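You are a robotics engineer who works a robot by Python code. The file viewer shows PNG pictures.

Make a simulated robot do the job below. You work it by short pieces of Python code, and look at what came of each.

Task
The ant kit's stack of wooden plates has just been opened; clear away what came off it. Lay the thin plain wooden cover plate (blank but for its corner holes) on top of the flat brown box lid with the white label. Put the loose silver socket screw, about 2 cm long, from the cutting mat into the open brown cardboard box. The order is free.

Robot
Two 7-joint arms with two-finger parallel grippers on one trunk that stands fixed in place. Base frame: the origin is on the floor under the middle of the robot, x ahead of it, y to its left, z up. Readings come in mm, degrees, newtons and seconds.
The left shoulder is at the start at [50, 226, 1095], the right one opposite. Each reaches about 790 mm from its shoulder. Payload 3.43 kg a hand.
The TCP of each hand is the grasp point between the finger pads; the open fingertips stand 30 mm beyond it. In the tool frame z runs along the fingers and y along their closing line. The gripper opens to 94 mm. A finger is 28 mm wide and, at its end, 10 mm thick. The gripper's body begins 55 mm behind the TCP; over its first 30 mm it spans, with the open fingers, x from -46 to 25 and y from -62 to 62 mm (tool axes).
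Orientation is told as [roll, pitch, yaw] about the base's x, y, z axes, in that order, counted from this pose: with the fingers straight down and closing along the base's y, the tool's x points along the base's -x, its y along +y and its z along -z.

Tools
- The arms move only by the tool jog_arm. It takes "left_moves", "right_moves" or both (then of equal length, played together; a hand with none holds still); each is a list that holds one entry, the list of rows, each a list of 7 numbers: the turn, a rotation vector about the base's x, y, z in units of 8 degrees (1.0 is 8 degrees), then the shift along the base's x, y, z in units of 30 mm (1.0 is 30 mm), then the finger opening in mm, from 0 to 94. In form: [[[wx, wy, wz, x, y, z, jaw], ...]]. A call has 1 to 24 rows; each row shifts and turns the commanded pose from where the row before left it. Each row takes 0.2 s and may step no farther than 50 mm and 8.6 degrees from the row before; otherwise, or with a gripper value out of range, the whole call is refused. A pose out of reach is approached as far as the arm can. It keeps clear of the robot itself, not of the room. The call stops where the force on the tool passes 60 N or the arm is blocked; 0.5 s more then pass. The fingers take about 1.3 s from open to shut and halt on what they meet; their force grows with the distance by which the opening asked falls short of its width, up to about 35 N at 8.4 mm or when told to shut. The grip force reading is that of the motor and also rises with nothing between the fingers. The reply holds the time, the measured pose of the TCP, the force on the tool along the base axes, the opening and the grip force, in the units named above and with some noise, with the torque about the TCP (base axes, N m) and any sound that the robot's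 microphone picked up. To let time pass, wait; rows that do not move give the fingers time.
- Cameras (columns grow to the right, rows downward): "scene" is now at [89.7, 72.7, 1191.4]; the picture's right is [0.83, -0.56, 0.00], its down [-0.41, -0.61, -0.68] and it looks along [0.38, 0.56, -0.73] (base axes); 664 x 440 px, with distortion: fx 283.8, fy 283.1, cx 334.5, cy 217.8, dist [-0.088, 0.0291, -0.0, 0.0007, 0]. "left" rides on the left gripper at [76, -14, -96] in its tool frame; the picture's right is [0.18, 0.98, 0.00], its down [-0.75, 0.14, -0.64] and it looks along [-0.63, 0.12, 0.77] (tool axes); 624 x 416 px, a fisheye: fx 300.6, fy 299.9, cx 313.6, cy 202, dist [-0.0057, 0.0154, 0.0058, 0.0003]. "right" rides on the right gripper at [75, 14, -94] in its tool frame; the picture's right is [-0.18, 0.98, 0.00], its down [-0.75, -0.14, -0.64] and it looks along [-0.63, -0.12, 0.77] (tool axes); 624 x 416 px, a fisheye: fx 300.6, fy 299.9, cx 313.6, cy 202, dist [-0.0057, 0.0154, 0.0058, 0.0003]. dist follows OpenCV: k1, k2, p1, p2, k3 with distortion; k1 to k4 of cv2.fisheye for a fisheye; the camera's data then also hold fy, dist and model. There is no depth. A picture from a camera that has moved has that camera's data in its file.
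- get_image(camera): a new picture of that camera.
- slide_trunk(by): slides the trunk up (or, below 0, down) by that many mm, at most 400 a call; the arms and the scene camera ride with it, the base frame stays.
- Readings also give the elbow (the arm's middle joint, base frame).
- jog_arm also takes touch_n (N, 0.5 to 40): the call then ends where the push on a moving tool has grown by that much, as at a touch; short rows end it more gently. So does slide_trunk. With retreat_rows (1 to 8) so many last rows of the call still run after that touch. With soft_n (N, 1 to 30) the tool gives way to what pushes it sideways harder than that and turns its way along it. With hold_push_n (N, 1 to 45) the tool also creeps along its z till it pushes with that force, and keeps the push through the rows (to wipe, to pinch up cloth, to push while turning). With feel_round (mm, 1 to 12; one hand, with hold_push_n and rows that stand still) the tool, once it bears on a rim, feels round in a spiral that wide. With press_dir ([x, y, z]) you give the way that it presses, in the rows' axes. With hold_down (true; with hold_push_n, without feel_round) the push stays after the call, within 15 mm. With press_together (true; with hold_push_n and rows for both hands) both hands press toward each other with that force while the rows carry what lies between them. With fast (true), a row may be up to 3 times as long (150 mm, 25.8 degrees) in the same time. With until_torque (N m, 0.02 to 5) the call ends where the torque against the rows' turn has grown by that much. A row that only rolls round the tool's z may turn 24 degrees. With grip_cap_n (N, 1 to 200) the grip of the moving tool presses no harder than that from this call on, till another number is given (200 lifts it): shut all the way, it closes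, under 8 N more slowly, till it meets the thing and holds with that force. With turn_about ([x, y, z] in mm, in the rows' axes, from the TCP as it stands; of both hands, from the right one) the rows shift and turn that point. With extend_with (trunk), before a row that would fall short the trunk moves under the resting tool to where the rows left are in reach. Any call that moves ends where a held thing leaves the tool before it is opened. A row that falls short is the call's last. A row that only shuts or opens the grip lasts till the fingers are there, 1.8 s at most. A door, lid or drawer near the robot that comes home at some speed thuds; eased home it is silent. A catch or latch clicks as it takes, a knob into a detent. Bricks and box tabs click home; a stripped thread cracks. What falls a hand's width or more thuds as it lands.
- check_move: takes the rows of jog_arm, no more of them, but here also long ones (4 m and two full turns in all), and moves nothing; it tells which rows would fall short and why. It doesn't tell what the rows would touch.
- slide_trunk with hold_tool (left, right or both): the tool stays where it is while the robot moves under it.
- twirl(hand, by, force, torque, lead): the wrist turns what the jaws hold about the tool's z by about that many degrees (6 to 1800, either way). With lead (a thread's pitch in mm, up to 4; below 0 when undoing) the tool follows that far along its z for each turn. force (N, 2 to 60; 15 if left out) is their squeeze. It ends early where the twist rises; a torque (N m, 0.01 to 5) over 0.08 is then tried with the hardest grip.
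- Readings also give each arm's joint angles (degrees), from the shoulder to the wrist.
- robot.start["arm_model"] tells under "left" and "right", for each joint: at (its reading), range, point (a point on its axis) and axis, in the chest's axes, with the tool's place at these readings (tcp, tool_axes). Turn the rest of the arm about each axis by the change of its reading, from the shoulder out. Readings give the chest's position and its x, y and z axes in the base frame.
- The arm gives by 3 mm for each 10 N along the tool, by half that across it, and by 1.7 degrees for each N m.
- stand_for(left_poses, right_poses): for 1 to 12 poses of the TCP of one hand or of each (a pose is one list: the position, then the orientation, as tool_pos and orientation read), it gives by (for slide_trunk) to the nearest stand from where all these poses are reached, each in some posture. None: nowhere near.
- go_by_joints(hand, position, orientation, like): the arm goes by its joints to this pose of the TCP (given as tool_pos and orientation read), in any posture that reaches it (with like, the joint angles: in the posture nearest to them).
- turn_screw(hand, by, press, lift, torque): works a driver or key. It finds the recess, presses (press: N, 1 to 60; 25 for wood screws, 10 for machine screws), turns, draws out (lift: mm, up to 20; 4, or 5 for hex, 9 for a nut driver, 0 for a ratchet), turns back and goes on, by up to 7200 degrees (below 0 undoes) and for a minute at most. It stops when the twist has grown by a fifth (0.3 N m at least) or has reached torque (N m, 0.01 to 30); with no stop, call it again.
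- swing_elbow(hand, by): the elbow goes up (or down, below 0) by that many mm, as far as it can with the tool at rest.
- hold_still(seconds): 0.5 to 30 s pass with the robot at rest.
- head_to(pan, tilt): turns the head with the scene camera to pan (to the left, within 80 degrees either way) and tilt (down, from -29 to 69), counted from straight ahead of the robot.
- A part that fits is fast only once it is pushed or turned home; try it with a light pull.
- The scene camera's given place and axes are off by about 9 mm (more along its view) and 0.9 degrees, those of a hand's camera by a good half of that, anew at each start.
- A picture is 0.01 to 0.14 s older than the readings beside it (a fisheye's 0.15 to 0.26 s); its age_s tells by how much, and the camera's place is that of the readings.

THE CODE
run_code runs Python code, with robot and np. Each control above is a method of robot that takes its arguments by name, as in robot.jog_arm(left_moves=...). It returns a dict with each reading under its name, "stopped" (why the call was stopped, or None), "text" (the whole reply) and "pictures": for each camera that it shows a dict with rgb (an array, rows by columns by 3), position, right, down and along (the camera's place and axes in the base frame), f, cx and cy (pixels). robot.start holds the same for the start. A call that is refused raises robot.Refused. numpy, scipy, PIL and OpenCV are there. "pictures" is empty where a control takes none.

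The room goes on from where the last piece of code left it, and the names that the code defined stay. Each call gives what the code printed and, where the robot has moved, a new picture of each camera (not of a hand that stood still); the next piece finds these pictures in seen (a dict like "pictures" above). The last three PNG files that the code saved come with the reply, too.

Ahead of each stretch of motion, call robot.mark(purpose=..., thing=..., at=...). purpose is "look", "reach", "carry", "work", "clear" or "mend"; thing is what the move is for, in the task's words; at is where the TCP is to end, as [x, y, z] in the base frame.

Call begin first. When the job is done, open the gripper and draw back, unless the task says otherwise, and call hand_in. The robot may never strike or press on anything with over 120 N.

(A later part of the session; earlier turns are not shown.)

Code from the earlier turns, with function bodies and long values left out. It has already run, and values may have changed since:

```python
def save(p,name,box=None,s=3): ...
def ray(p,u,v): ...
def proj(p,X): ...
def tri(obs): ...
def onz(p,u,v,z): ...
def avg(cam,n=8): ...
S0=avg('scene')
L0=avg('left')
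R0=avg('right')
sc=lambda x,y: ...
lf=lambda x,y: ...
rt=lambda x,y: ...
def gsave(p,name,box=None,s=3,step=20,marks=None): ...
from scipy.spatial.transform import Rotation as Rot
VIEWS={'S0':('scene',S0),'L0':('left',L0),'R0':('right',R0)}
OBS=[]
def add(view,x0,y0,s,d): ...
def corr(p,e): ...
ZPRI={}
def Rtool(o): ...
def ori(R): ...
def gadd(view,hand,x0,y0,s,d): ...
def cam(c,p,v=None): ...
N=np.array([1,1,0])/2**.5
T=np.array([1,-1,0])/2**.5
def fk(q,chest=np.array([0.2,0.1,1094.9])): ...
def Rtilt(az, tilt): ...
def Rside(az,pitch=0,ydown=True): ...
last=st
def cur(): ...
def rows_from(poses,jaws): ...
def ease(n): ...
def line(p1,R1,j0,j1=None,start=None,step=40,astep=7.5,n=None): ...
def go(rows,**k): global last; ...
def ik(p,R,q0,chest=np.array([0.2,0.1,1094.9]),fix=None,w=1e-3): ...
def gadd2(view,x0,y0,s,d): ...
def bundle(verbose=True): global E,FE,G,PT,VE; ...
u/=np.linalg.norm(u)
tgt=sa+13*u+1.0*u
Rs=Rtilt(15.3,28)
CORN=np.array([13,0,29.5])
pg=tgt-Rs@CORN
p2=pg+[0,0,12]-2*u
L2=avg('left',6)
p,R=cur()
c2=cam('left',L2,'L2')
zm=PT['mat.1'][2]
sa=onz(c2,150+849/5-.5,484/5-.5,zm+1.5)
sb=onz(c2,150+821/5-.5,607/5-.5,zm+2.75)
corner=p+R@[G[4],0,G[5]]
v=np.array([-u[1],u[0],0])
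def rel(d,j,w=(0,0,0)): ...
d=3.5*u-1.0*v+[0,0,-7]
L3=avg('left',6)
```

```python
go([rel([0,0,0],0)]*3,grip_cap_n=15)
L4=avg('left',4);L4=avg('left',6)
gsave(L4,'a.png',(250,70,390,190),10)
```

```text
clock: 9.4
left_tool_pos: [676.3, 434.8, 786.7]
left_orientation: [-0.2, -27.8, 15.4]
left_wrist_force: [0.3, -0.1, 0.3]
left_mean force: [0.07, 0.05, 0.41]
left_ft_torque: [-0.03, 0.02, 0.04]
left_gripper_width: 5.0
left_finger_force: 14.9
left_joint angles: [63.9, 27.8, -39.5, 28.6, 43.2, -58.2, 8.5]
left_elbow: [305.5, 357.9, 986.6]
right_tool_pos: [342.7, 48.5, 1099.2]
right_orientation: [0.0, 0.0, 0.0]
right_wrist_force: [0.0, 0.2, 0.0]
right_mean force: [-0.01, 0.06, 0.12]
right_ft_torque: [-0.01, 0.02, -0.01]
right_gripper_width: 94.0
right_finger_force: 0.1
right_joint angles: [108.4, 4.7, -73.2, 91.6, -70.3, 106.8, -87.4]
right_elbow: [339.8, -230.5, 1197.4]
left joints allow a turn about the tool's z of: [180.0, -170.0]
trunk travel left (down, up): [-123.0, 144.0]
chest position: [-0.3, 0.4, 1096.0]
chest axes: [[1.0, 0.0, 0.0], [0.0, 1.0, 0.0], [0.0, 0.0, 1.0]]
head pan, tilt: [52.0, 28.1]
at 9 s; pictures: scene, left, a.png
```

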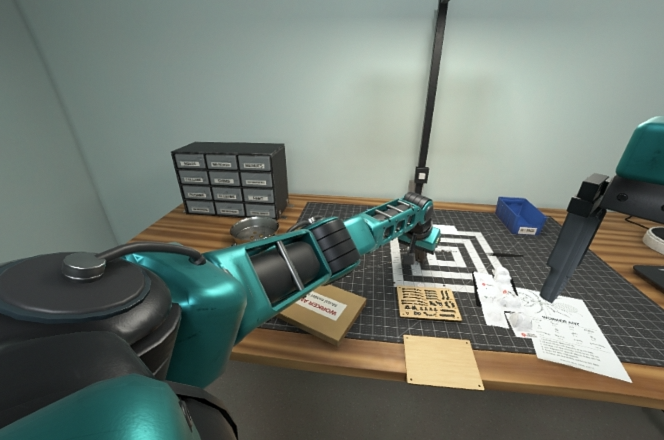

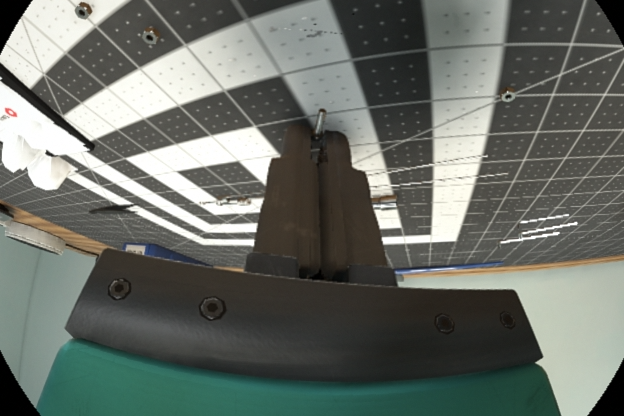

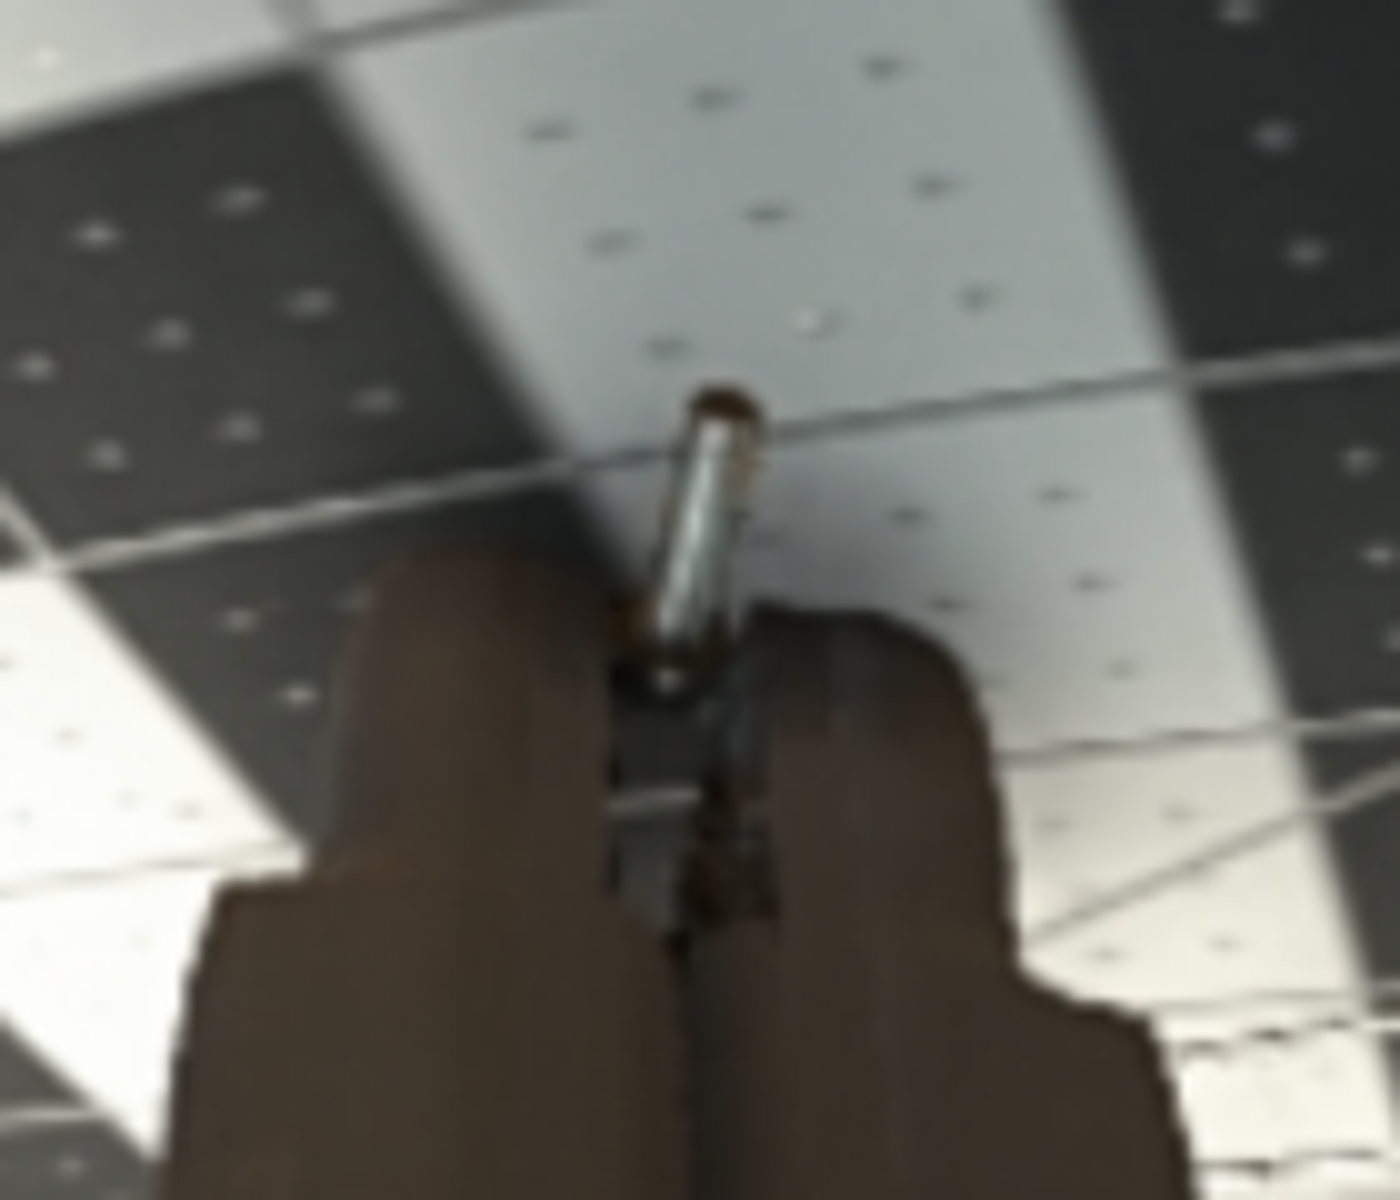

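```python
def curve(way,R1,j0,j1=None,n=16,start=None,rot=(0,1),jr=(0,1),ret=False):
    p0,R0_=start if start else cur();P=np.array([p0]+[np.array(w,float) for w in way])
    for i in range(4):
        if len(P)<3:break
        Q=[P[0]]
        for a,b in zip(P[:-1],P[1:]): Q+=[.75*a+.25*b,.25*a+.75*b]
        P=np.array(Q+[P[-1]])
    L=np.r_[0,np.cumsum(np.linalg.norm(np.diff(P,axis=0),axis=1))];s=ease(n)
    X=np.stack([np.interp(s*L[-1],L,P[:,k]) for k in range(3)],1)
    rv=Rot.from_matrix(R1@R0_.T).as_rotvec();sr=np.clip((s-rot[0])/(rot[1]-rot[0]),0,1);sj=np.clip((s-jr[0])/(jr[1]-jr[0]),0,1)
    j1=j0 if j1 is None else j1
    poses=[(x,Rot.from_rotvec(rv*t).as_matrix()@R0_) for x,t in zip(X,sr)]
    rows=rows_from(poses,j0+(j1-j0)*sj[1:])
    return (rows,poses) if ret else rows
BOX=np.mean([PT[k] for k in ('bt.fl','bt.fr','bt.nl','bt.nr')],0)
Rb=Rtilt(45,27);pb=np.r_[BOX[:2],762]-Rb@CORN
p,R=cur()
rows,poses=curve([p+[-8,-2,90],pb+[-8,-8,85],pb],Rb,0,n=17,rot=(.1,.85),ret=True)
print(np.array([x+Rr@CORN for x,Rr in poses]).round());c=robot.check_move(left_moves=[rows]);print(c['text'])
if 'every row' in c['text']:
    robot.mark(purpose="carry",thing="silver socket screw",at=pb.round().tolist())
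    go(rows)
```

```text
[[679. 435. 755.]
 [678. 435. 762.]
 [676. 435. 782.]
 [673. 435. 808.]
 [660. 449. 827.]
 [644. 469. 836.]
 [627. 490. 841.]
 [610. 511. 844.]
 [594. 533. 845.]
 [577. 554. 846.]
 [560. 576. 845.]
 [544. 598. 843.]
 [528. 619. 839.]
 [513. 641. 832.]
 [502. 659. 815.]
 [502. 663. 789.]
 [504. 665. 769.]
 [505. 666. 762.]]
every row is in reach
clock: 13.2
left_tool_pos: [503.6, 666.7, 792.2]
left_orientation: [0.1, -27.2, 44.5]
left_wrist_force: [0.6, 0.2, 0.3]
left_ft_torque: [0.01, -0.02, 0.01]
left_gripper_width: 4.9
left_finger_force: 15.6
left_joint angles: [42.2, 57.8, -27.8, 48.2, 49.0, -62.9, 25.2]
left_elbow: [177.0, 478.2, 983.5]
right_tool_pos: [342.7, 48.5, 1099.2]
right_orientation: [0.0, 0.0, 0.0]
right_wrist_force: [-0.2, -0.3, -0.7]
right_ft_torque: [-0.01, 0.01, -0.01]
right_gripper_width: 94.0
right_finger_force: 0.1
right_joint angles: [108.3, 4.7, -73.3, 91.7, -70.4, 106.7, -87.4]
right_elbow: [339.8, -230.5, 1197.4]
left joints allow a turn about the tool's z of: [200.0, -190.0]
trunk travel left (down, up): [-123.0, 144.0]
chest position: [-0.3, 0.4, 1096.6]
chest axes: [[1.0, 0.0, 0.0], [0.0, 1.0, 0.0], [0.0, 0.0, 1.0]]
head pan, tilt: [52.0, 28.1]
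at 13 s; pictures: scene, left
```

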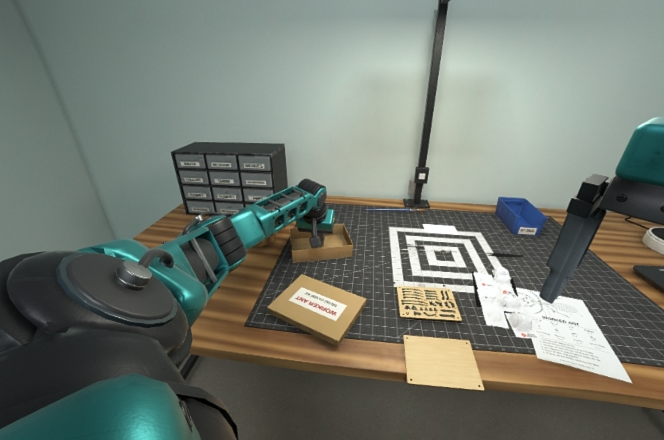

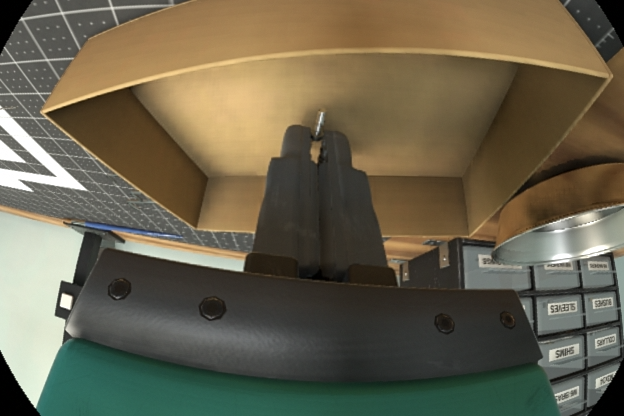

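```python
robot.mark(purpose="clear",thing="silver socket screw",at=pb.round().tolist())
go([rel([0,0,0],22)]*2)
L5=avg('left',4);L5=avg('left',6)
gsave(L5,'a.png',(20,0,624,260),3)
ZPRI['mat']=(753.5,1.0)
bundle(False)
cS,cL,cR=cam('scene',S0,'S0'),cam('left',L0,'L0'),cam('right',R0,'R0')
def NT(X): return np.array([X@N,X@T,X[2]]).round(1)
zt=750.5
for nm,c,pp_ in [('L',cL,[(90+x/4-.5,y/4-.5) for x,y in [(310,330),(98,573),(686,0),(692,268),(460,450)]]),('S',cS,[(255+x/6-.5,105+y/6-.5) for x,y in [(964,910),(1392,973),(60,775),(964,761)]])]:
    for a,b in pp_: print('edge',nm,NT(onz(c,a,b,zt)))
for nm,c,pp_ in [('L',cL,[(90+x/4-.5,y/4-.5) for x,y in [(259,292),(64,527)]]),('S',cS,[(255+x/6-.5,105+y/6-.5) for x,y in [(966,961),(1395,1026),(967,712),(1352,763)]])]:
    for a,b in pp_: print('corner',nm,NT(onz(c,a,b,PT['pl.nl'][2])))
for k in 'abcd':print(k,PT['lid.'+k].round(1),NT(PT['lid.'+k]))
CV={'S0':cS,'L0':cL,'R0':cR}
for k in ['pl.nl','pl.nr','pl.fl']: print(k,tri([(CV[v],a,b) for v,n,a,b in OBS if n==k]))
for az in (45,38,30):
  for t in (177,200):
    R1=Rside(az);p1=N*414+T*t+[0,0,751]
    print(az,t,robot.stand_for(left_poses=[list(p1)+list(ori(R1))])['text'],robot.stand_for(left_poses=[list(p1-45*R1[:,2])+list(ori(R1))])['text'])
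for az in (23,30,45):
    R2=Rside(az);p2=np.array([308,418,771.])-30*R2[:,2];print(az,robot.stand_for(left_poses=[list(p2)+list(ori(R2))])['text'])
```

```text
clock: 14.1
left_tool_pos: [503.8, 666.6, 792.2]
left_orientation: [0.1, -27.2, 45.0]
left_wrist_force: [0.7, 0.6, 0.1]
left_mean force: [-0.05, -0.17, -0.07]
left_ft_torque: [-0.02, 0.0, -0.01]
left_gripper_width: 22.0
left_finger_force: 0.0
left_joint angles: [42.3, 57.7, -27.9, 48.2, 48.6, -63.1, 25.9]
left_elbow: [180.4, 475.8, 982.6]
right_tool_pos: [342.8, 48.5, 1099.2]
right_orientation: [0.0, 0.0, 0.0]
right_wrist_force: [-0.6, 0.1, 1.4]
right_mean force: [0.08, -0.13, -0.11]
right_ft_torque: [0.01, 0.01, -0.01]
right_gripper_width: 94.0
right_finger_force: 0.1
right_joint angles: [108.3, 4.7, -73.3, 91.6, -70.4, 106.7, -87.4]
right_elbow: [339.8, -230.5, 1197.4]
left joints allow a turn about the tool's z of: [200.0, -190.0]
trunk travel left (down, up): [-123.0, 144.0]
chest position: [-0.3, 0.4, 1096.6]
chest axes: [[1.0, 0.0, 0.0], [0.0, 1.0, 0.0], [0.0, 0.0, 1.0]]
head pan, tilt: [52.0, 28.1]
rms 0.22072474034178707 cost 46.09906820555619 G [ 23.7  21.8  39.6 -66.9  12.8  28.9   1.7] f [-0.0017 -0.0016  0.0011]
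[-0.2 -0.2 -0.  -0.2  0.3 -0.6 -0.4  0.9  0.3  0.3  1.1  0.6 -0.2 -0.1
  0.1  0.1 -0.2  0.2 -0.2  0.1  0.8 -0.6  0.4 -0.8 -0.   1.2 -0.3  0.2
 -0.1 -1.1  0.3 -0.5  0.2  0.7  2.7  0.3 -1.  -0.2 -2.1  0.   0.8 -0.2]
bad ('R0', 'mat.f1') [ 1.1 -0.1]
scene [ 3.04  1.39 -3.03  0.34 -0.17 -0.24]
left [-0.07  1.49  9.41 -0.04  0.21  0.25]
right [ -2.    -3.8  -19.64   0.6    0.47   0.57]
edge L [449.3 104.7 750.5]
edge L [450.2 245.1 750.5]
edge L [448.8 -49.6 750.5]
edge L [512.8  -2.6 750.5]
edge L [512.4  94.5 750.5]
edge S [448.5 107.9 750.5]
edge S [448.5 242.1 750.5]
edge S [ 447.2 -194.1  750.5]
edge S [512.  107.9 750.5]
corner L [428.4 107.8 752.4]
corner L [428.6 238.5 752.4]
corner S [427.6 108.2 752.4]
corner S [427.2 238.8 752.4]
corner S [533.4 108.5 752.4]
corner S [534.8 241.7 752.4]
a [332.  358.3 770.7] [488.1 -18.6 770.7]
b [452.8 409.4 770.7] [609.7  30.7 770.7]
c [383.1 572.2 770.7] [ 675.5 -133.8  770.7]
d [262.6 521.4 770.7] [ 554.4 -183.   770.7]
pl.nl (array([389.8, 226.6, 752.1]), [0.4, 0.2, 0.2])
pl.nr (array([472. , 144.2, 752.5]), [0.1, 0.2, 0.2])
pl.fl (array([450.8, 287.8, 756.2]), [0.0, 0.0])
45 177 by: -100.0 by: None
45 200 by: -100.0 by: -100.0
38 177 by: 0.0 by: None
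38 200 by: -100.0 by: None
30 177 by: 0.0 by: None
30 200 by: 0.0 by: None
23 by: 0.0
30 by: 0.0
45 by: 0.0
at 14 s; pictures: scene, left, a.png
```

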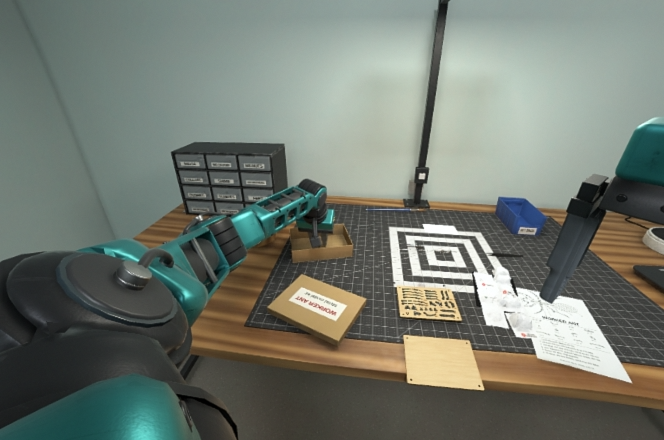

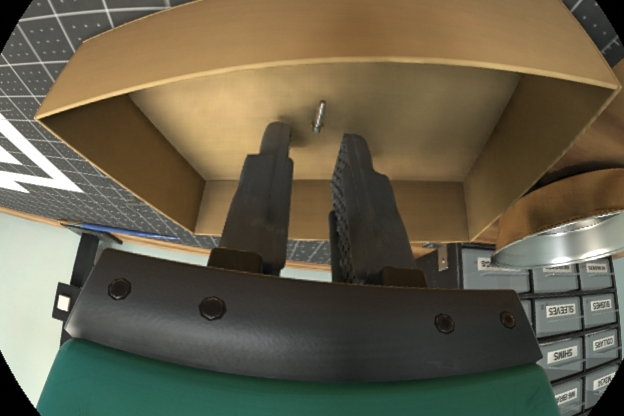

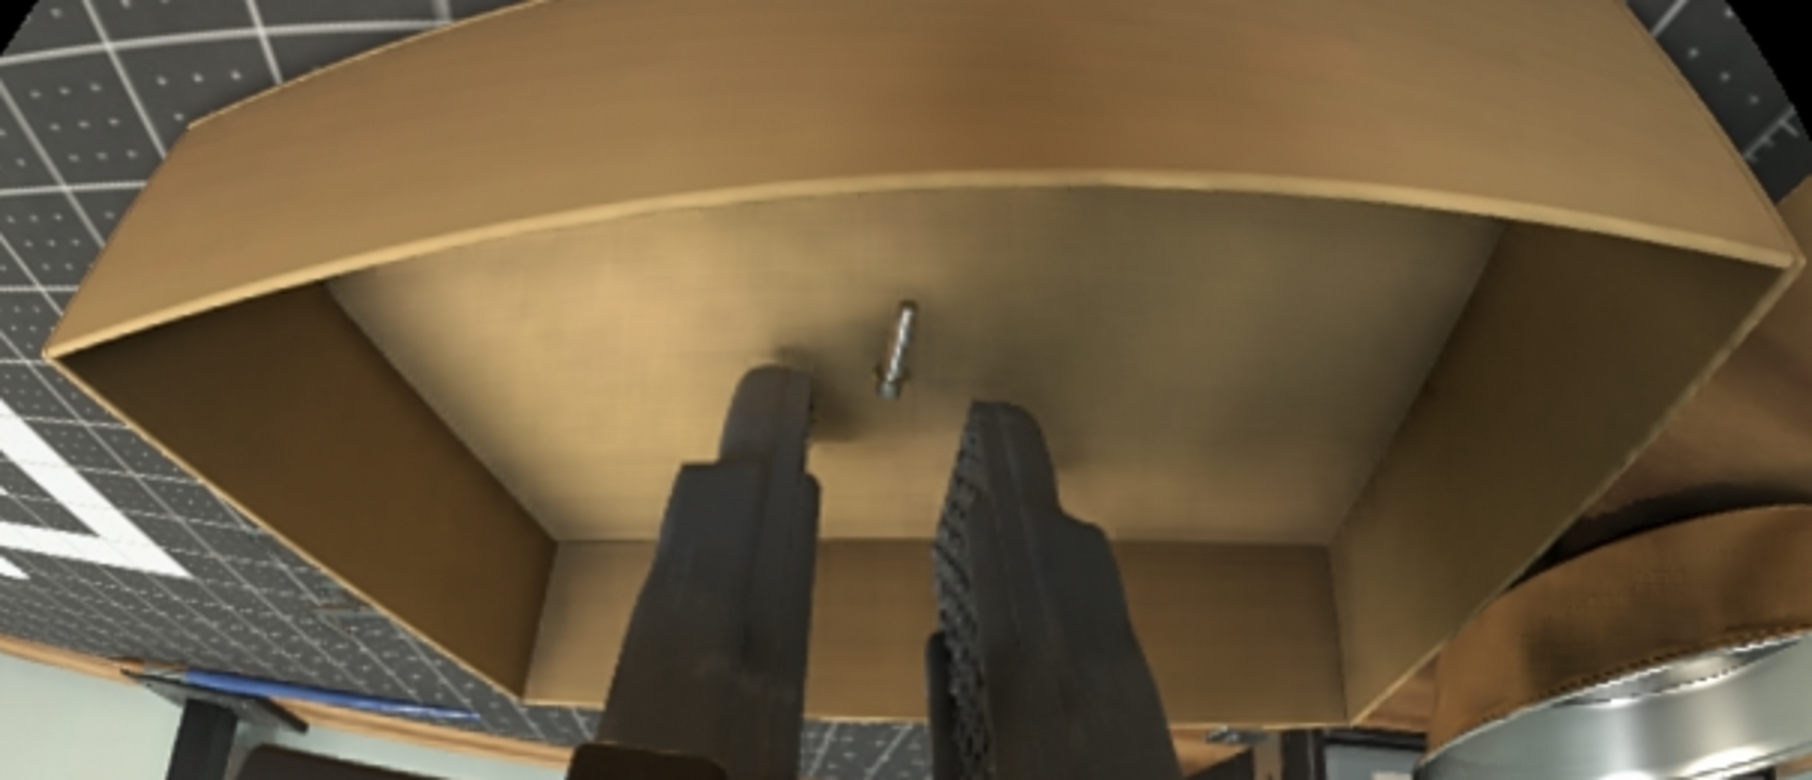

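```python
p,R=cur();q0=np.array(last['left_joint angles']);CH=np.array(last['chest position'])
def pre(az,t,n=385,z=751,pitch=0): 
    R1=Rside(az,pitch);tip=N*444+T*t+[0,0,z];return tip-R1[:,2]*(444-n),R1
for az in (45,38):
  p1,R1=pre(az,190)
  for q3 in (-30,-45,-60,-70):
    q,e=ik(p1,R1,np.array([15,9,q3,88,108,100,8.]),CH,fix=(2,q3));print(az,q.round(),round(e,1),fk(q,CH)[2][[3,5]].round().tolist())
pu=p+[-20,-20,90]
for az in (45,38,30):
  p1,R1=pre(az,190)
  rows=curve([pu,N*400+T*100+[0,0,900],p1+[0,0,40],p1],R1,22,30,n=24,rot=(.1,.85))
  print(az,robot.check_move(left_moves=[rows])['text'])
p1,R1=pre(45,190)
qa,e=ik(pu,R,q0,CH);qb,e=ik(p1,R1,np.array([15,9,-50,88,108,100,8.]),CH,fix=(2,-50))
for s in np.linspace(0,1,11):
    t,Rm,P=fk(qa+(qb-qa)*s,CH);print(round(s,1),NT(t),Rm[:,2].round(2),Rm[:,1].round(2),'el',NT(P[3]),'wr',NT(P[5]))
poses=[(p,R),(pu,R)]+[fk(qa+(qb-qa)*s,CH)[:2] for s in np.linspace(0,1,23)[1:]]
print(robot.check_move(left_moves=[rows_from(poses,[22]*30)])['text'])
```

```text
45 [ -8. -12. -30.  85.  74.  76.   6.] 0.0 [[25.0, 155.0, 801.0], [272.0, 4.0, 751.0]]
45 [  0.  -0. -45.  85.  90.  90.   4.] 0.0 [[66.0, 210.0, 793.0], [272.0, 4.0, 751.0]]
45 [ 11.   7. -60.  85. 104. 103.   6.] 0.0 [[115.0, 248.0, 800.0], [272.0, 4.0, 751.0]]
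45 [ 18.  11. -70.  85. 114. 111.   9.] 0.0 [[148.0, 264.0, 811.0], [272.0, 4.0, 751.0]]
38 [-12.  -8. -30.  91.  75.  68.   6.] 0.0 [[2.0, 174.0, 800.0], [252.0, 26.0, 751.0]]
38 [ -3.   4. -45.  91.  90.  83.   4.] 0.0 [[46.0, 233.0, 792.0], [252.0, 26.0, 751.0]]
38 [  7.  12. -60.  91. 103.  97.   6.] 0.0 [[98.0, 272.0, 799.0], [252.0, 26.0, 751.0]]
38 [ 15.  15. -70.  91. 111. 105.   8.] 0.0 [[132.0, 289.0, 810.0], [252.0, 26.0, 751.0]]
45 left hand would fall short: row 22, 23, 24 (row 22: joint 7 at its end (1 is at the shoulder); short by 31.0 mm and 0.0 degrees; the last pose is in reach with the trunk moved by -100.0 mm; with extend_with the robot looks for a place from which the rows are in reach)
38 left hand would fall short: row 22, 23, 24 (row 22: joint 7 at its end (1 is at the shoulder); short by 31.0 mm and 0.0 degrees; the last pose is in reach with the trunk moved by -100.0 mm; with extend_with the robot looks for a place from which the rows are in reach)
30 left hand would fall short: row 21, 22, 23, 24 (row 21: joint 7 at its end (1 is at the shoulder); short by 8.0 mm and 0.0 degrees; another posture of the arm reaches the last pose; with extend_with the robot looks for a place from which the rows are in reach)
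0.0 [ 799.3 -115.1  882.2] [ 0.32  0.32 -0.89] [-0.71  0.71  0.  ] el [ 456.4 -254.4 1009.7] wr [ 712.5 -114.8 1051.2]
0.1 [791.5 -16.  833.2] [ 0.55  0.17 -0.82] [-0.52  0.84 -0.17] el [ 453.3 -234.4  978.6] wr [695.1 -66.3 989. ]
0.2 [761.2  76.9 798. ] [ 0.72 -0.01 -0.69] [-0.32  0.88 -0.35] el [ 444.6 -215.2  947.6] wr [665.8 -21.4 929.7]
0.3 [716.  155.6 778.4] [ 0.84 -0.17 -0.51] [-0.14  0.85 -0.51] el [ 430.3 -197.1  917.5] wr [625.7  19.4 875.5]
0.4 [664.4 214.9 772.6] [ 0.92 -0.26 -0.29] [ 0.01  0.76 -0.65] el [ 410.8 -180.1  889.1] wr [576.3  56.  828.1]
0.5 [613.6 252.4 775.7] [ 0.96 -0.26 -0.07] [ 0.12  0.63 -0.76] el [ 386.6 -164.3  863.3] wr [519.3  88.1 789.1]
0.6 [567.5 268.8 781.2] [ 0.98 -0.16  0.11] [ 0.18  0.5  -0.85] el [ 358.1 -149.7  840.7] wr [456.8 115.9 759.9]
0.7 [525.8 266.6 783.2] [0.97 0.03 0.22] [ 0.19  0.37 -0.91] el [ 326.1 -136.2  822. ] wr [390.8 139.6 741.2]
0.8 [485.  249.7 778.1] [0.94 0.26 0.23] [ 0.17  0.25 -0.95] el [ 291.3 -123.7  807.7] wr [323.8 159.6 733.5]
0.9 [439.7 222.7 766. ] [0.85 0.5  0.15] [ 0.1   0.13 -0.99] el [ 254.5 -111.9  798.2] wr [257.8 176.2 736.9]
1.0 [385. 190. 751.] [ 0.71  0.71 -0.  ] [-0. -0. -1.] el [ 216.6 -100.7  793.8] wr [195. 190. 751.]
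left hand would fall short: row 21 (row 21: the arm would meet the robot's body; short by 16.0 mm and 5.0 degrees; the last pose is in reach with the trunk moved by -100.0 mm; with extend_with the robot looks for a place from which the rows are in reach)
at 14 s; pictures: scene
```

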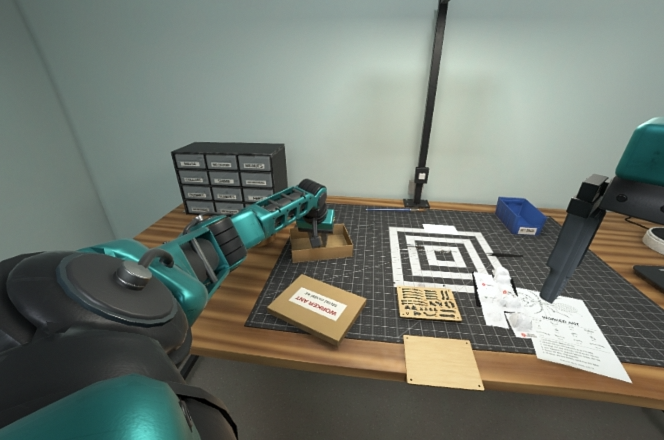

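```python
GP=np.array([[x,y,z] for x in(-46,25) for y in(-62,62) for z in(-55,-120)]+[[x,y,30] for x in(-14,14) for y in(-28,28)]+[[95,y,z] for y in(-35,10) for z in(-75,-115)],float)
def clear(q,ch):
    t,Rm,P=fk(q,ch);pts=[(t+Rm@g,0) for g in GP]+[(P[3]+(P[5]-P[3])*s,55 if s<.3 else 45) for s in np.linspace(0,1,7)]
    return min(np.hypot(max(0,449-X@N),max(0,X[2]-(795 if X@N>700 else 775 if X@N>480 else 755)))-r for X,r in pts)
def jpath(p1,R1,q3,n=19,bump=70,ch=CH,pu=pu,ex=1.0):
    qa,e=ik(pu,R,q0,ch);qb,e=ik(p1,R1,np.array([15,9,q3,88,108,100,8.]),ch,fix=(2,q3))
    poses=[];qs=[]
    for s in ease(n+2)[2:]:
        s=(s-ease(n+2)[2])/(1-ease(n+2)[2])
        q=qa+(qb-qa)*s;b=np.sin(np.pi*s**ex);q[3]+=bump*b*.4;q[0]+=bump*b*.0;q[1]+=bump*b*.05
        qs.append(q);poses.append(fk(q,ch)[:2])
    return poses,qs
p1,R1=pre(45,190,n=375)
for bump in (50,70):
  for q3 in (-55,-65):
    poses,qs=jpath(p1,R1,q3,n=16,bump=bump)
    if q3==-65:
        for (t,Rm),q in zip(poses,qs): print(NT(t),Rm[:,2].round(2),q.round(),round(clear(q,CH)))
    pgp=pre(45,190,n=414)[0];R2=Rside(23);p2=np.array([308,418,771.])-32*R2[:,2]
    tail=[(pgp,R1),(pgp+[0,0,40],R1),(p2+[0,0,20],R2),(p2,R2),(p2-25*R2[:,2],R2)]
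    print(bump,q3,robot.check_move(left_moves=[rows_from([(p,R)]+poses+tail,[22]*30)])['text'])
```

```text
50 -55 left hand would fall short: row 15 (row 15: the arm would meet the robot's body; short by 32.0 mm and 8.0 degrees; another posture of the arm reaches the last pose; with extend_with the robot looks for a place from which the rows are in reach)
[ 799.3 -115.1  882.2] [ 0.32  0.32 -0.89] [ 39.  67. -22.  67.  51. -77.  33.] 54
[790.2 -26.8 865.7] [ 0.53  0.21 -0.82] [ 37.  64. -25.  73.  55. -64.  31.] 35
[762.2  58.7 856.7] [ 0.69  0.04 -0.73] [ 35.  60. -28.  78.  59. -52.  29.] 24
[719.7 134.8 856. ] [ 0.79 -0.15 -0.59] [ 33.  57. -31.  83.  63. -40.  27.] 23
[669.3 196.8 863.2] [ 0.85 -0.32 -0.43] [ 32.  53. -33.  87.  66. -28.  26.] 43
[618.2 242.7 876.3] [ 0.87 -0.44 -0.24] [ 30.  50. -36.  91.  70. -15.  24.] 41
[572.6 272.9 891.9] [ 0.87 -0.5  -0.04] [ 28.  46. -39.  93.  74.  -3.  22.] 45
[536.4 289.7 905.8] [ 0.86 -0.49  0.14] [ 27.  42. -42.  96.  78.   9.  21.] 51
[510.9 295.8 913.7] [ 0.87 -0.41  0.28] [ 25.  38. -45.  97.  81.  21.  19.] 42
[494.4 294.2 912.5] [ 0.89 -0.28  0.37] [ 23.  34. -48.  97.  85.  34.  17.] 49
[483.3 286.9 900.5] [ 0.91 -0.11  0.41] [ 22.  30. -51.  97.  89.  46.  15.] 44
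[473.1 275.  878.2] [0.92 0.07 0.38] [ 20.  26. -54.  95.  92.  58.  14.] 26
[459.7 259.2 848. ] [0.92 0.25 0.31] [ 18.  21. -56.  93.  96.  71.  12.] 16
[439.8 239.4 813.7] [0.88 0.42 0.21] [ 17.  17. -59.  91. 100.  83.  10.] 33
[411.7 216.1 779.9] [0.81 0.58 0.1 ] [ 15.  13. -62.  88. 104.  95.   8.] 3
[385.8 197.4 758.2] [0.74 0.67 0.03] [ 14.   9. -64.  86. 106. 104.   7.] 32
[375. 190. 751.] [ 0.71  0.71 -0.  ] [ 13.   8. -65.  85. 107. 107.   7.] 44
50 -65 left hand would fall short: row 15 (row 15: the arm would meet the robot's body; short by 24.0 mm and 6.0 degrees; another posture of the arm reaches the last pose; with extend_with the robot looks for a place from which the rows are in reach)
70 -55 left hand would fall short: row 15 (row 15: the arm would meet the robot's body; short by 18.0 mm and 4.0 degrees; another posture of the arm reaches the last pose; with extend_with the robot looks for a place from which the rows are in reach)
[ 799.3 -115.1  882.2] [ 0.32  0.32 -0.89] [ 39.  67. -22.  67.  51. -77.  33.] 54
[786.5 -19.2 871.7] [ 0.54  0.2  -0.82] [ 37.  64. -25.  74.  55. -64.  31.] 41
[751.   72.6 868.9] [ 0.71  0.02 -0.71] [ 35.  61. -28.  81.  59. -52.  29.] 36
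[698.6 152.  874.7] [ 0.8  -0.19 -0.56] [ 33.  57. -31.  87.  63. -40.  27.] 42
[637.9 213.7 888.8] [ 0.84 -0.39 -0.38] [ 32.  54. -33.  93.  66. -28.  26.] 63
[578.6 256.2 908.7] [ 0.83 -0.52 -0.18] [ 30.  50. -36.  98.  70. -15.  24.] 67
[528.4 281.2 930.5] [ 0.81 -0.58  0.03] [ 28.  47. -39. 101.  74.  -3.  22.] 91
[492.  292.6 949. ] [ 0.8  -0.56  0.22] [ 27.  43. -42. 103.  78.   9.  21.] 86
[470.2 294.6 959.1] [ 0.8  -0.47  0.37] [ 25.  39. -45. 105.  81.  21.  19.] 78
[460.3 290.9 957. ] [ 0.83 -0.32  0.45] [ 23.  35. -48. 105.  85.  34.  17.] 70
[457.3 283.5 941. ] [ 0.87 -0.14  0.47] [ 22.  31. -51. 103.  89.  46.  15.] 67
[455.2 272.9 912. ] [0.9  0.05 0.43] [ 20.  26. -54. 101.  92.  58.  14.] 55
[448.8 258.7 873.1] [0.91 0.24 0.34] [ 18.  22. -56.  98.  96.  71.  12.] 38
[434.2 240.1 829.5] [0.88 0.41 0.22] [ 17.  17. -59.  94. 100.  83.  10.] 38
[409.6 217.  787. ] [0.81 0.57 0.1 ] [ 15.  13. -62.  90. 104.  95.   8.] 8
[385.4 197.7 759.9] [0.74 0.67 0.02] [ 14.   9. -64.  86. 106. 104.   7.] 32
[375. 190. 751.] [ 0.71  0.71 -0.  ] [ 13.   8. -65.  85. 107. 107.   7.] 44
70 -65 left hand would fall short: row 15 (row 15: the arm would meet the robot's body; short by 26.0 mm and 6.0 degrees; another posture of the arm reaches the last pose; with extend_with the robot looks for a place from which the rows are in reach)
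at 14 s; pictures: scene
```

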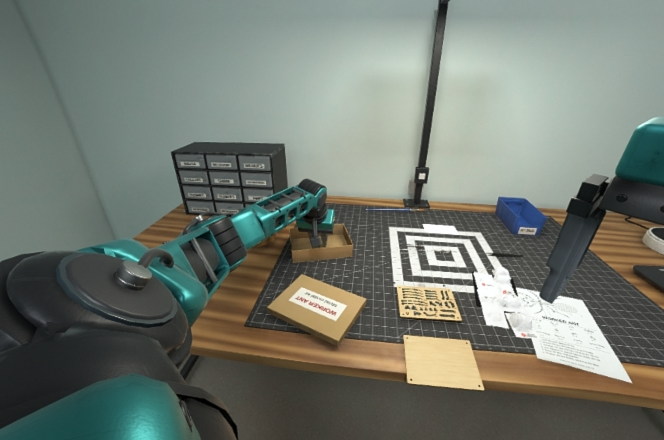

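```python
for dz in (60,100,120):
  for az,t in ((45,200),(42,205)):
    p1,R1=pre(az,t,n=378,z=751+dz)
    for q3 in (-55,):
      poses,qs=jpath(p1,R1,q3,n=16,bump=35)
      pgp=pre(az,t,n=414,z=751+dz)[0];R2=Rside(az-22);p2=np.array([311,402,771.+dz])-30*R2[:,2]
      tail=[(pgp,R1),(pgp+[0,0,40],R1),((pgp+p2)/2+[0,0,30],Rside(az-11)),(p2+[0,0,20],R2),(p2,R2),(p2-25*R2[:,2],R2)]
      print(dz,az,t,qs[-1].round(),min(round(clear(q,CH)) for q in qs),robot.check_move(left_moves=[rows_from([(p,R)]+poses+tail,[22]*30)])['text'])
```

```text
60 45 200 [  8.   4. -55.  95.  98. 101.  -7.] 15 left hand would fall short: row 15 (row 15: the arm would meet the robot's body; short by 39.0 mm and 11.0 degrees; another posture of the arm reaches the last pose; with extend_with the robot looks for a place from which the rows are in reach)
60 42 205 [  7.   6. -55.  97.  98.  98.  -7.] 14 left hand would fall short: row 15 (row 15: the arm would meet the robot's body; short by 40.0 mm and 12.0 degrees; another posture of the arm reaches the last pose; with extend_with the robot looks for a place from which the rows are in reach)
100 45 200 [ 10.   4. -55. 102.  98. 102. -14.] 24 left hand would fall short: row 15 (row 15: the arm would meet the robot's body; short by 38.0 mm and 12.0 degrees; another posture of the arm reaches the last pose; with extend_with the robot looks for a place from which the rows are in reach)
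100 42 205 [  9.   6. -55. 104.  99.  99. -14.] 24 left hand would fall short: row 14 (row 14: the arm would meet the robot's body; short by 9.0 mm and 3.0 degrees; another posture of the arm reaches the last pose; with extend_with the robot looks for a place from which the rows are in reach)
120 45 200 [ 11.   4. -55. 105.  98. 102. -18.] 27 left hand would fall short: row 15, 21, 22, 23 (row 15: the arm would meet the robot's body; short by 39.0 mm and 12.0 degrees; another posture of the arm reaches the last pose; with extend_with the robot looks for a place from which the rows are in reach)
120 42 205 [ 10.   5. -55. 107.  99. 100. -18.] 27 left hand would fall short: row 14, 21, 22, 23 (row 14: the arm would meet the robot's body; short by 7.0 mm and 3.0 degrees; another posture of the arm reaches the last pose; with extend_with the robot looks for a place from which the rows are in reach)
at 14 s; pictures: scene
```

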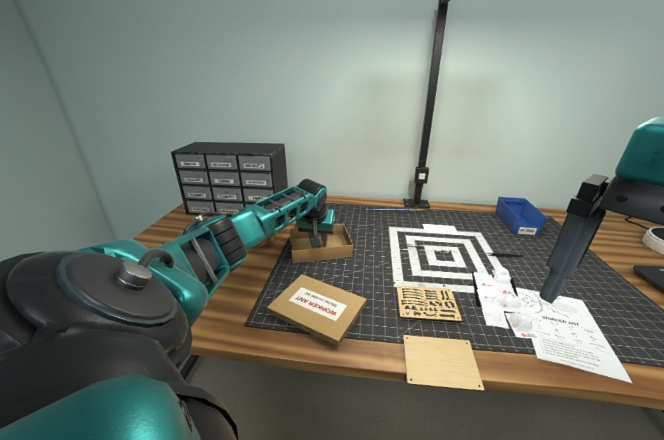

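```python
def short(t): return t.replace('left hand would fall short: ','').replace('; with extend_with the robot looks for a place from which the rows are in reach','').replace(' (1 is at the shoulder)','')
for t in (150,175,200):
  for az in (45,35,25,15):
    p1,R1=pre(az,t,n=380)
    poses,qs=jpath(p1,R1,-60,n=16,bump=60)
    print(t,az,qs[-1].round(),short(robot.check_move(left_moves=[rows_from([(p,R)]+poses,[22]*30)])['text']))
print('y up')
for t in (150,200):
  for az in (45,30):
    p1,_=pre(az,t,n=380);R1=Rside(az,0,False)
    rows=curve([pu,N*400+T*100+[0,0,900],p1+[0,0,40],p1],R1,22,30,n=24,rot=(.1,.85))
    print(t,az,short(robot.check_move(left_moves=[rows])['text']),robot.stand_for(left_poses=[list(p1)+list(ori(R1))])['text'])
print('right')
for yd in (True,False):
  for az in (45,60,75):
    R1=Rside(az,0,yd);p1=pre(az,190,n=380)[0];R2=Rside(az-22,0,yd);p2=np.array([311,402,771.])-30*R2[:,2]
    print(yd,az,robot.stand_for(right_poses=[list(p1)+list(ori(R1))])['text'],robot.stand_for(right_poses=[list(p2)+list(ori(R2))])['text'])
```

```text
150 45 [  5.  13. -60.  93. 102. 104.   6.] row 15 (row 15: the arm would meet the robot's body; short by 44.0 mm and 10.0 degrees; the last pose is in reach with the trunk moved by -100.0 mm)
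150 35 [  1.  20. -60. 100. 101.  95.   7.] row 15 (row 15: the arm would meet the robot's body; short by 21.0 mm and 5.0 degrees; the last pose is in reach with the trunk moved by -100.0 mm)
150 25 [ -2.  27. -60. 106. 101.  86.   9.] row 16 (row 16: the arm would meet the robot's body; short by 28.0 mm and 6.0 degrees; the last pose is in reach with the trunk moved by -50.0 mm)
150 15 [ -5.  36. -60. 110. 100.  78.  14.] every row is in reach
175 45 [  8.   9. -60.  88. 103. 104.   6.] row 15 (row 15: the arm would meet the robot's body; short by 34.0 mm and 8.0 degrees; the last pose is in reach with the trunk moved by -100.0 mm)
175 35 [  4.  16. -60.  96. 102.  94.   6.] row 15 (row 15: the arm would meet the robot's body; short by 8.0 mm and 2.0 degrees; the last pose is in reach with the trunk moved by -100.0 mm)
175 25 [  0.  24. -60. 102. 101.  85.   8.] row 16 (row 16: the arm would meet the robot's body; short by 28.0 mm and 6.0 degrees; another posture of the arm reaches the last pose)
175 15 [ -2.  32. -60. 107. 101.  76.  12.] every row is in reach
200 45 [ 11.   5. -60.  83. 104. 103.   6.] row 15 (row 15: the arm would meet the robot's body; short by 42.0 mm and 10.0 degrees; the last pose is in reach with the trunk moved by -100.0 mm)
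200 35 [  7.  12. -60.  92. 102.  94.   6.] row 15 (row 15: the arm would meet the robot's body; short by 35.0 mm and 9.0 degrees; the last pose is in reach with the trunk moved by -100.0 mm)
200 25 [  3.  20. -60.  99. 102.  85.   7.] row 16 (row 16: the arm would meet the robot's body; short by 37.0 mm and 8.0 degrees; another posture of the arm reaches the last pose)
200 15 [  1.  28. -60. 104. 102.  76.  10.] every row is in reach
y up
150 45 row 16, 17, 18, 19, 20 (row 16: joint 3, 6 at its end; short by 25.0 mm and 6.0 degrees; another posture of the arm reaches the last pose) by: 0.0
150 30 every row is in reach by: 0.0
200 45 row 16, 17, 18, 19, 20 (row 16: joint 3, 6 at its end; short by 8.0 mm and 2.0 degrees; another posture of the arm reaches the last pose) by: 0.0
200 30 every row is in reach by: 0.0
right
True 45 by: 0.0 by: None
True 60 by: 0.0 by: None
True 75 by: -100.0 by: None
False 45 by: 0.0 by: None
False 60 by: 0.0 by: None
False 75 by: -100.0 by: None
at 14 s; pictures: scene
```

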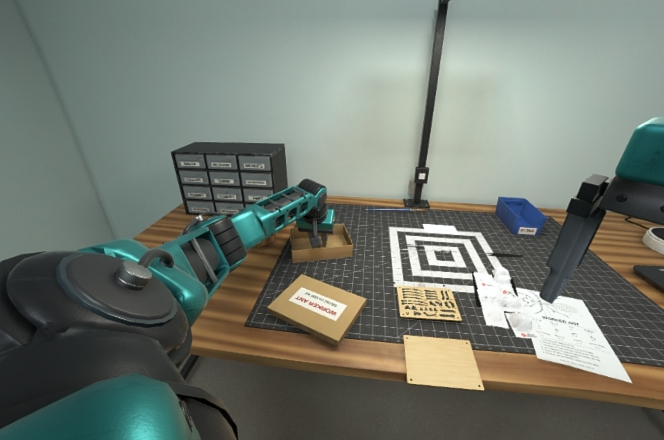

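```python
from scipy.spatial.transform import Slerp
def keyrows(keys,start=None,j=22): return rows_from([start or cur()]+keys,[j]*40)
for dz in (40,70,100):
  for az,t in ((45,195),(40,200)):
    Z=np.array([0,0,-dz])
    p1,R1=pre(az,t,n=380);pgp=pre(az,t,n=414)[0];R2=Rside(az-22);p2=np.array([311,402,771.])-30*R2[:,2]
    keys=[(pu,R),(N*420+T*170+[0,0,860],Rside(15,10)),(p1+[0,0,30],Rside(az-10)),(p1,R1),(pgp,R1),(pgp+[0,0,35],R1),((pgp+p2)/2+[0,0,30],Rside(az-11)),(p2+[0,0,15],R2),(p2,R2),(p2-25*R2[:,2],R2),(p2-60*R2[:,2]+[0,0,40],R2)]
    print(dz,az,t,short(robot.check_move(left_moves=[keyrows([(a+Z,b) for a,b in keys])])['text']))
    for q3 in (-55,-70):
        q,e=ik(p1+Z,R1,np.array([15,9,q3,80,-70,-100,-165.]),CH,fix=(2,q3));print('    ',q.round(),round(e,1),fk(q,CH)[2][3].round())
```

```text
40 45 195 row 3, 4, 5, 6, 7, 8, 9, 10, 11 (row 3: the arm would meet the robot's body; short by 61.0 mm and 14.0 degrees; another posture of the arm reaches the last pose)
     [   7.    2.  -55.   74.  -81.  -98. -167.] 0.0 [101. 220. 796.]
     [  17.    7.  -70.   74.  -66. -108. -164.] 0.0 [144. 244. 808.]
40 40 200 row 3, 4, 5, 6, 7, 8, 9, 10, 11 (row 3: the arm would meet the robot's body; short by 61.0 mm and 12.0 degrees; another posture of the arm reaches the last pose)
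     [   5.    5.  -55.   78.  -82.  -93. -167.] 0.0 [ 90. 234. 795.]
     [  15.   10.  -70.   78.  -68. -104. -164.] 0.0 [135. 258. 806.]
70 45 195 row 3, 4, 5, 6, 7, 8, 9, 10, 11 (row 3: the arm would meet the robot's body; short by 66.0 mm and 16.0 degrees; another posture of the arm reaches the last pose)
     [   8.   -0.  -55.   66.  -80.  -97. -160.] 0.0 [105. 209. 798.]
     [  16.    4.  -70.   66.  -65. -106. -158.] 0.0 [143. 229. 807.]
70 40 200 row 3, 4, 5, 6, 7, 8, 9, 10, 11 (row 3: the arm would meet the robot's body; short by 65.0 mm and 13.0 degrees; another posture of the arm reaches the last pose)
     [   6.    3.  -55.   69.  -82.  -92. -161.] 0.0 [ 94. 223. 795.]
     [  15.    7.  -70.   69.  -68. -102. -158.] 0.0 [133. 245. 804.]
100 45 195 row 3, 4, 5, 6, 7, 8, 9, 10, 11 (row 3: joint 7 at its end; short by 81.0 mm and 20.0 degrees; another posture of the arm reaches the last pose)
     [  10.   -3.  -55.   55.  -80.  -96. -153.] 0.0 [113. 194. 800.]
     [  17.    1.  -70.   55.  -65. -104. -151.] 0.0 [143. 210. 807.]
100 40 200 row 3, 4, 5, 6, 7, 8, 9, 10, 11 (row 3: joint 7 at its end; short by 81.0 mm and 16.0 degrees; another posture of the arm reaches the last pose)
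     [   7.   -0.  -55.   60.  -82.  -92. -154.] 0.0 [101. 209. 797.]
     [  15.    4.  -70.   60.  -68. -100. -152.] 0.0 [134. 227. 804.]
at 14 s; pictures: scene
```

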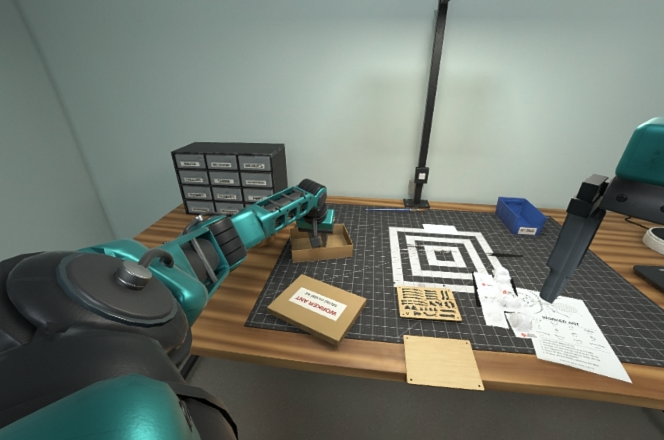

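```python
def Ru(az,pitch=0): return Rside(az,pitch,False)
for dz in (0,-50,50):
  for az,t in ((45,195),(42,200),(38,205),(34,210)):
    Z=np.array([0,0,-dz])
    p1,_=pre(az,t,n=380);R1=Ru(az);pgp=pre(az,t,n=414)[0];R2=Ru(az-22);p2=np.array([311,402,771.])-30*R2[:,2]
    keys=[(pu-Z,R),(N*420+T*170+[0,0,860],Ru(25,10)),(p1+[0,0,30],Ru(az-6)),(p1,R1),(pgp,R1),(pgp+[0,0,35],R1),((pgp+p2)/2+[0,0,30],Ru(az-11)),(p2+[0,0,15],R2),(p2,R2),(p2-25*R2[:,2],R2),(p2-60*R2[:,2]+[0,0,40],R2)]
    print(dz,az,t,short(robot.check_move(left_moves=[keyrows([(a+Z,b) for a,b in keys])])['text']))
p1,_=pre(45,195,n=380)
for q3 in range(-40,-148,-15):
    q,e=ik(p1,Ru(45),np.array([15-(q3+60)*.7,9,q3,85,-70-(q3+60),-100,10.]),CH,fix=(2,q3));print(q.round(),round(e,1),fk(q,CH)[2][3].round())
```

```text
0 45 195 every row is in reach
0 42 200 every row is in reach
0 38 205 every row is in reach
0 34 210 every row is in reach
-50 45 195 every row is in reach
-50 42 200 every row is in reach
-50 38 205 every row is in reach
-50 34 210 every row is in reach
50 45 195 every row is in reach
50 42 200 every row is in reach
50 38 205 every row is in reach
50 34 210 every row is in reach
[ -3.  -5. -40.  84. -96. -85.   5.] 0.0 [ 52. 187. 795.]
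[  7.   4. -55.  84. -81. -99.   5.] 0.0 [ 99. 230. 796.]
[  18.    9.  -70.   84.  -67. -111.    9.] 0.0 [149. 257. 810.]
[  26.   14.  -82.   86.  -56. -115.   14.] 13.2 [182. 278. 827.]
[  33.   17.  -93.   88.  -47. -115.   20.] 34.8 [212. 297. 849.]
[  45.   19. -107.   91.  -31. -115.   30.] 55.9 [252. 305. 883.]
[  77.   -5. -140.   89.   44. -115.   71.] 43.6 [ 340.  185. 1012.]
[  78.  -11. -147.   88.   51. -115.   77.] 28.6 [ 336.  156. 1021.]
at 14 s; pictures: scene
```

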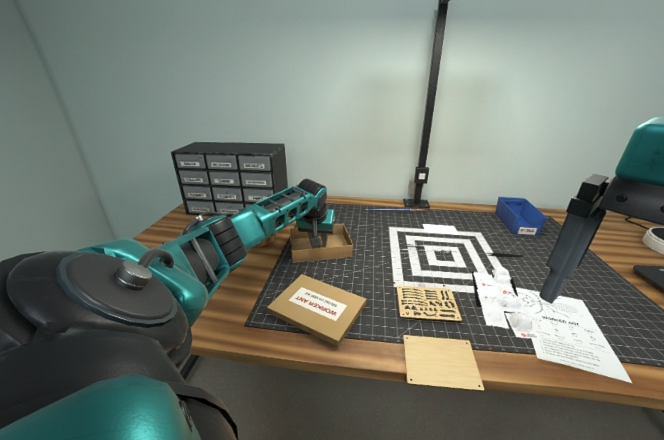

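```python
def flow(keys,j0,j1=None,step=44,astep=7.8,start=None,n=None):
    keys=[start or cur()]+keys;Rm=keys[len(keys)//2][1]
    P=np.array([np.r_[a,Rot.from_matrix(b@Rm.T).as_rotvec()] for a,b in keys])
    for i in range(5):
        Q=[P[0]]
        for a,b in zip(P[:-1],P[1:]): Q+=[.75*a+.25*b,.25*a+.75*b]
        P=np.array(Q+[P[-1]])
    Rr=Rot.from_rotvec(P[:,3:]);da=np.degrees((Rr[1:]*Rr[:-1].inv()).magnitude())
    L=np.r_[0,np.cumsum(np.maximum(np.linalg.norm(np.diff(P[:,:3],axis=0),axis=1)/step,da/astep))]
    if n is None:
        n=1
        while np.diff(ease(n)).max()*L[-1]>1:n+=1
    s=ease(n);X=np.stack([np.interp(s*L[-1],L,P[:,k]) for k in range(6)],1)
    poses=[(x[:3],Rot.from_rotvec(x[3:]).as_matrix()@Rm) for x in X];j1=j0 if j1 is None else j1
    return rows_from(poses,j0+(j1-j0)*s[1:]),poses
def gclear(t,Rm): return min(np.hypot(max(0,449-X@N),max(0,X[2]-(793 if X@N>720 and X@T<0 else 772 if X@N>480 else 755))) for X in t+GP@Rm.T)
p1=N*378+T*195+[0,0,751]
rows,poses=flow([(p+[-15,-15,105],R),(N*405+T*170+[0,0,885],Ru(18,5)),(p1+[0,0,35],Ru(36)),(p1,Ru(45))],22,26)
for t,Rm in poses: print(NT(t),Rm[:,2].round(2),NT(t-190*Rm[:,2]),round(gclear(t,Rm)))
print(len(rows),robot.check_move(left_moves=[rows])['text'])
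```

```text
[ 827.6 -115.1  792.2] [ 0.32  0.32 -0.89] [ 740.7 -114.8  961.2] 0
[ 825.3 -115.1  803.4] [ 0.32  0.32 -0.89] [ 738.5 -114.8  972.4] 0
[ 819.3 -115.1  833.2] [ 0.32  0.32 -0.89] [ 732.5 -114.8 1002.2] 7
[ 800.4 -106.6  866.9] [ 0.33  0.36 -0.87] [ 707.9 -103.8 1032.8] 40
[772.7 -88.8 879. ] [ 0.36  0.41 -0.83] [ 668.3  -81.8 1037.6] 50
[746.3 -70.9 885. ] [ 0.4   0.47 -0.79] [ 630.3  -61.3 1035.2] 55
[720.3 -53.1 888.5] [ 0.43  0.51 -0.74] [ 593.3  -42.4 1029.3] 57
[694.7 -35.3 890.5] [ 0.47  0.55 -0.69] [ 557.2  -25.1 1021.2] 79
[669.2 -17.5 891.5] [ 0.52  0.58 -0.63] [ 522.1   -9.3 1011.5] 79
[6.439e+02 3.000e-01 8.917e+02] [ 0.56  0.6  -0.57] [ 488.3    4.9 1000.6] 79
[618.8  18.2 891.4] [ 0.61  0.61 -0.51] [455.6  17.7 988.9] 78
[593.6  36.  890.7] [ 0.66  0.6  -0.45] [424.3  29.1 976.6] 75
[568.3  54.  889.5] [ 0.7   0.59 -0.39] [394.1  39.6 964.1] 77
[542.6  72.3 887.8] [ 0.75  0.58 -0.33] [365.   49.4 951.2] 76
[516.5  91.  885.3] [ 0.79  0.55 -0.28] [336.8  58.9 937.9] 75
[489.9 110.  881.8] [ 0.83  0.52 -0.22] [309.4  68.5 924.1] 73
[462.4 129.8 876.7] [ 0.86  0.48 -0.17] [282.3  78.7 909.1] 70
[433.3 151.  868.5] [ 0.89  0.44 -0.12] [254.4  90.9 891.2] 81
[402.8 173.5 852.3] [ 0.9   0.42 -0.07] [224.6 109.  865.2] 69
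[386.8 186.9 817.6] [ 0.86  0.5  -0.03] [203.1 138.7 822.9] 45
[379.1 194.  781. ] [ 0.79  0.61 -0.  ] [190.7 169.5 781.6] 38
[378.  195.  758.9] [ 0.73  0.68 -0.  ] [188.1 188.3 758.9] 41
[378. 195. 751.] [ 0.71  0.71 -0.  ] [188. 195. 751.] 41
22 every row is in reach
at 14 s; pictures: scene
```

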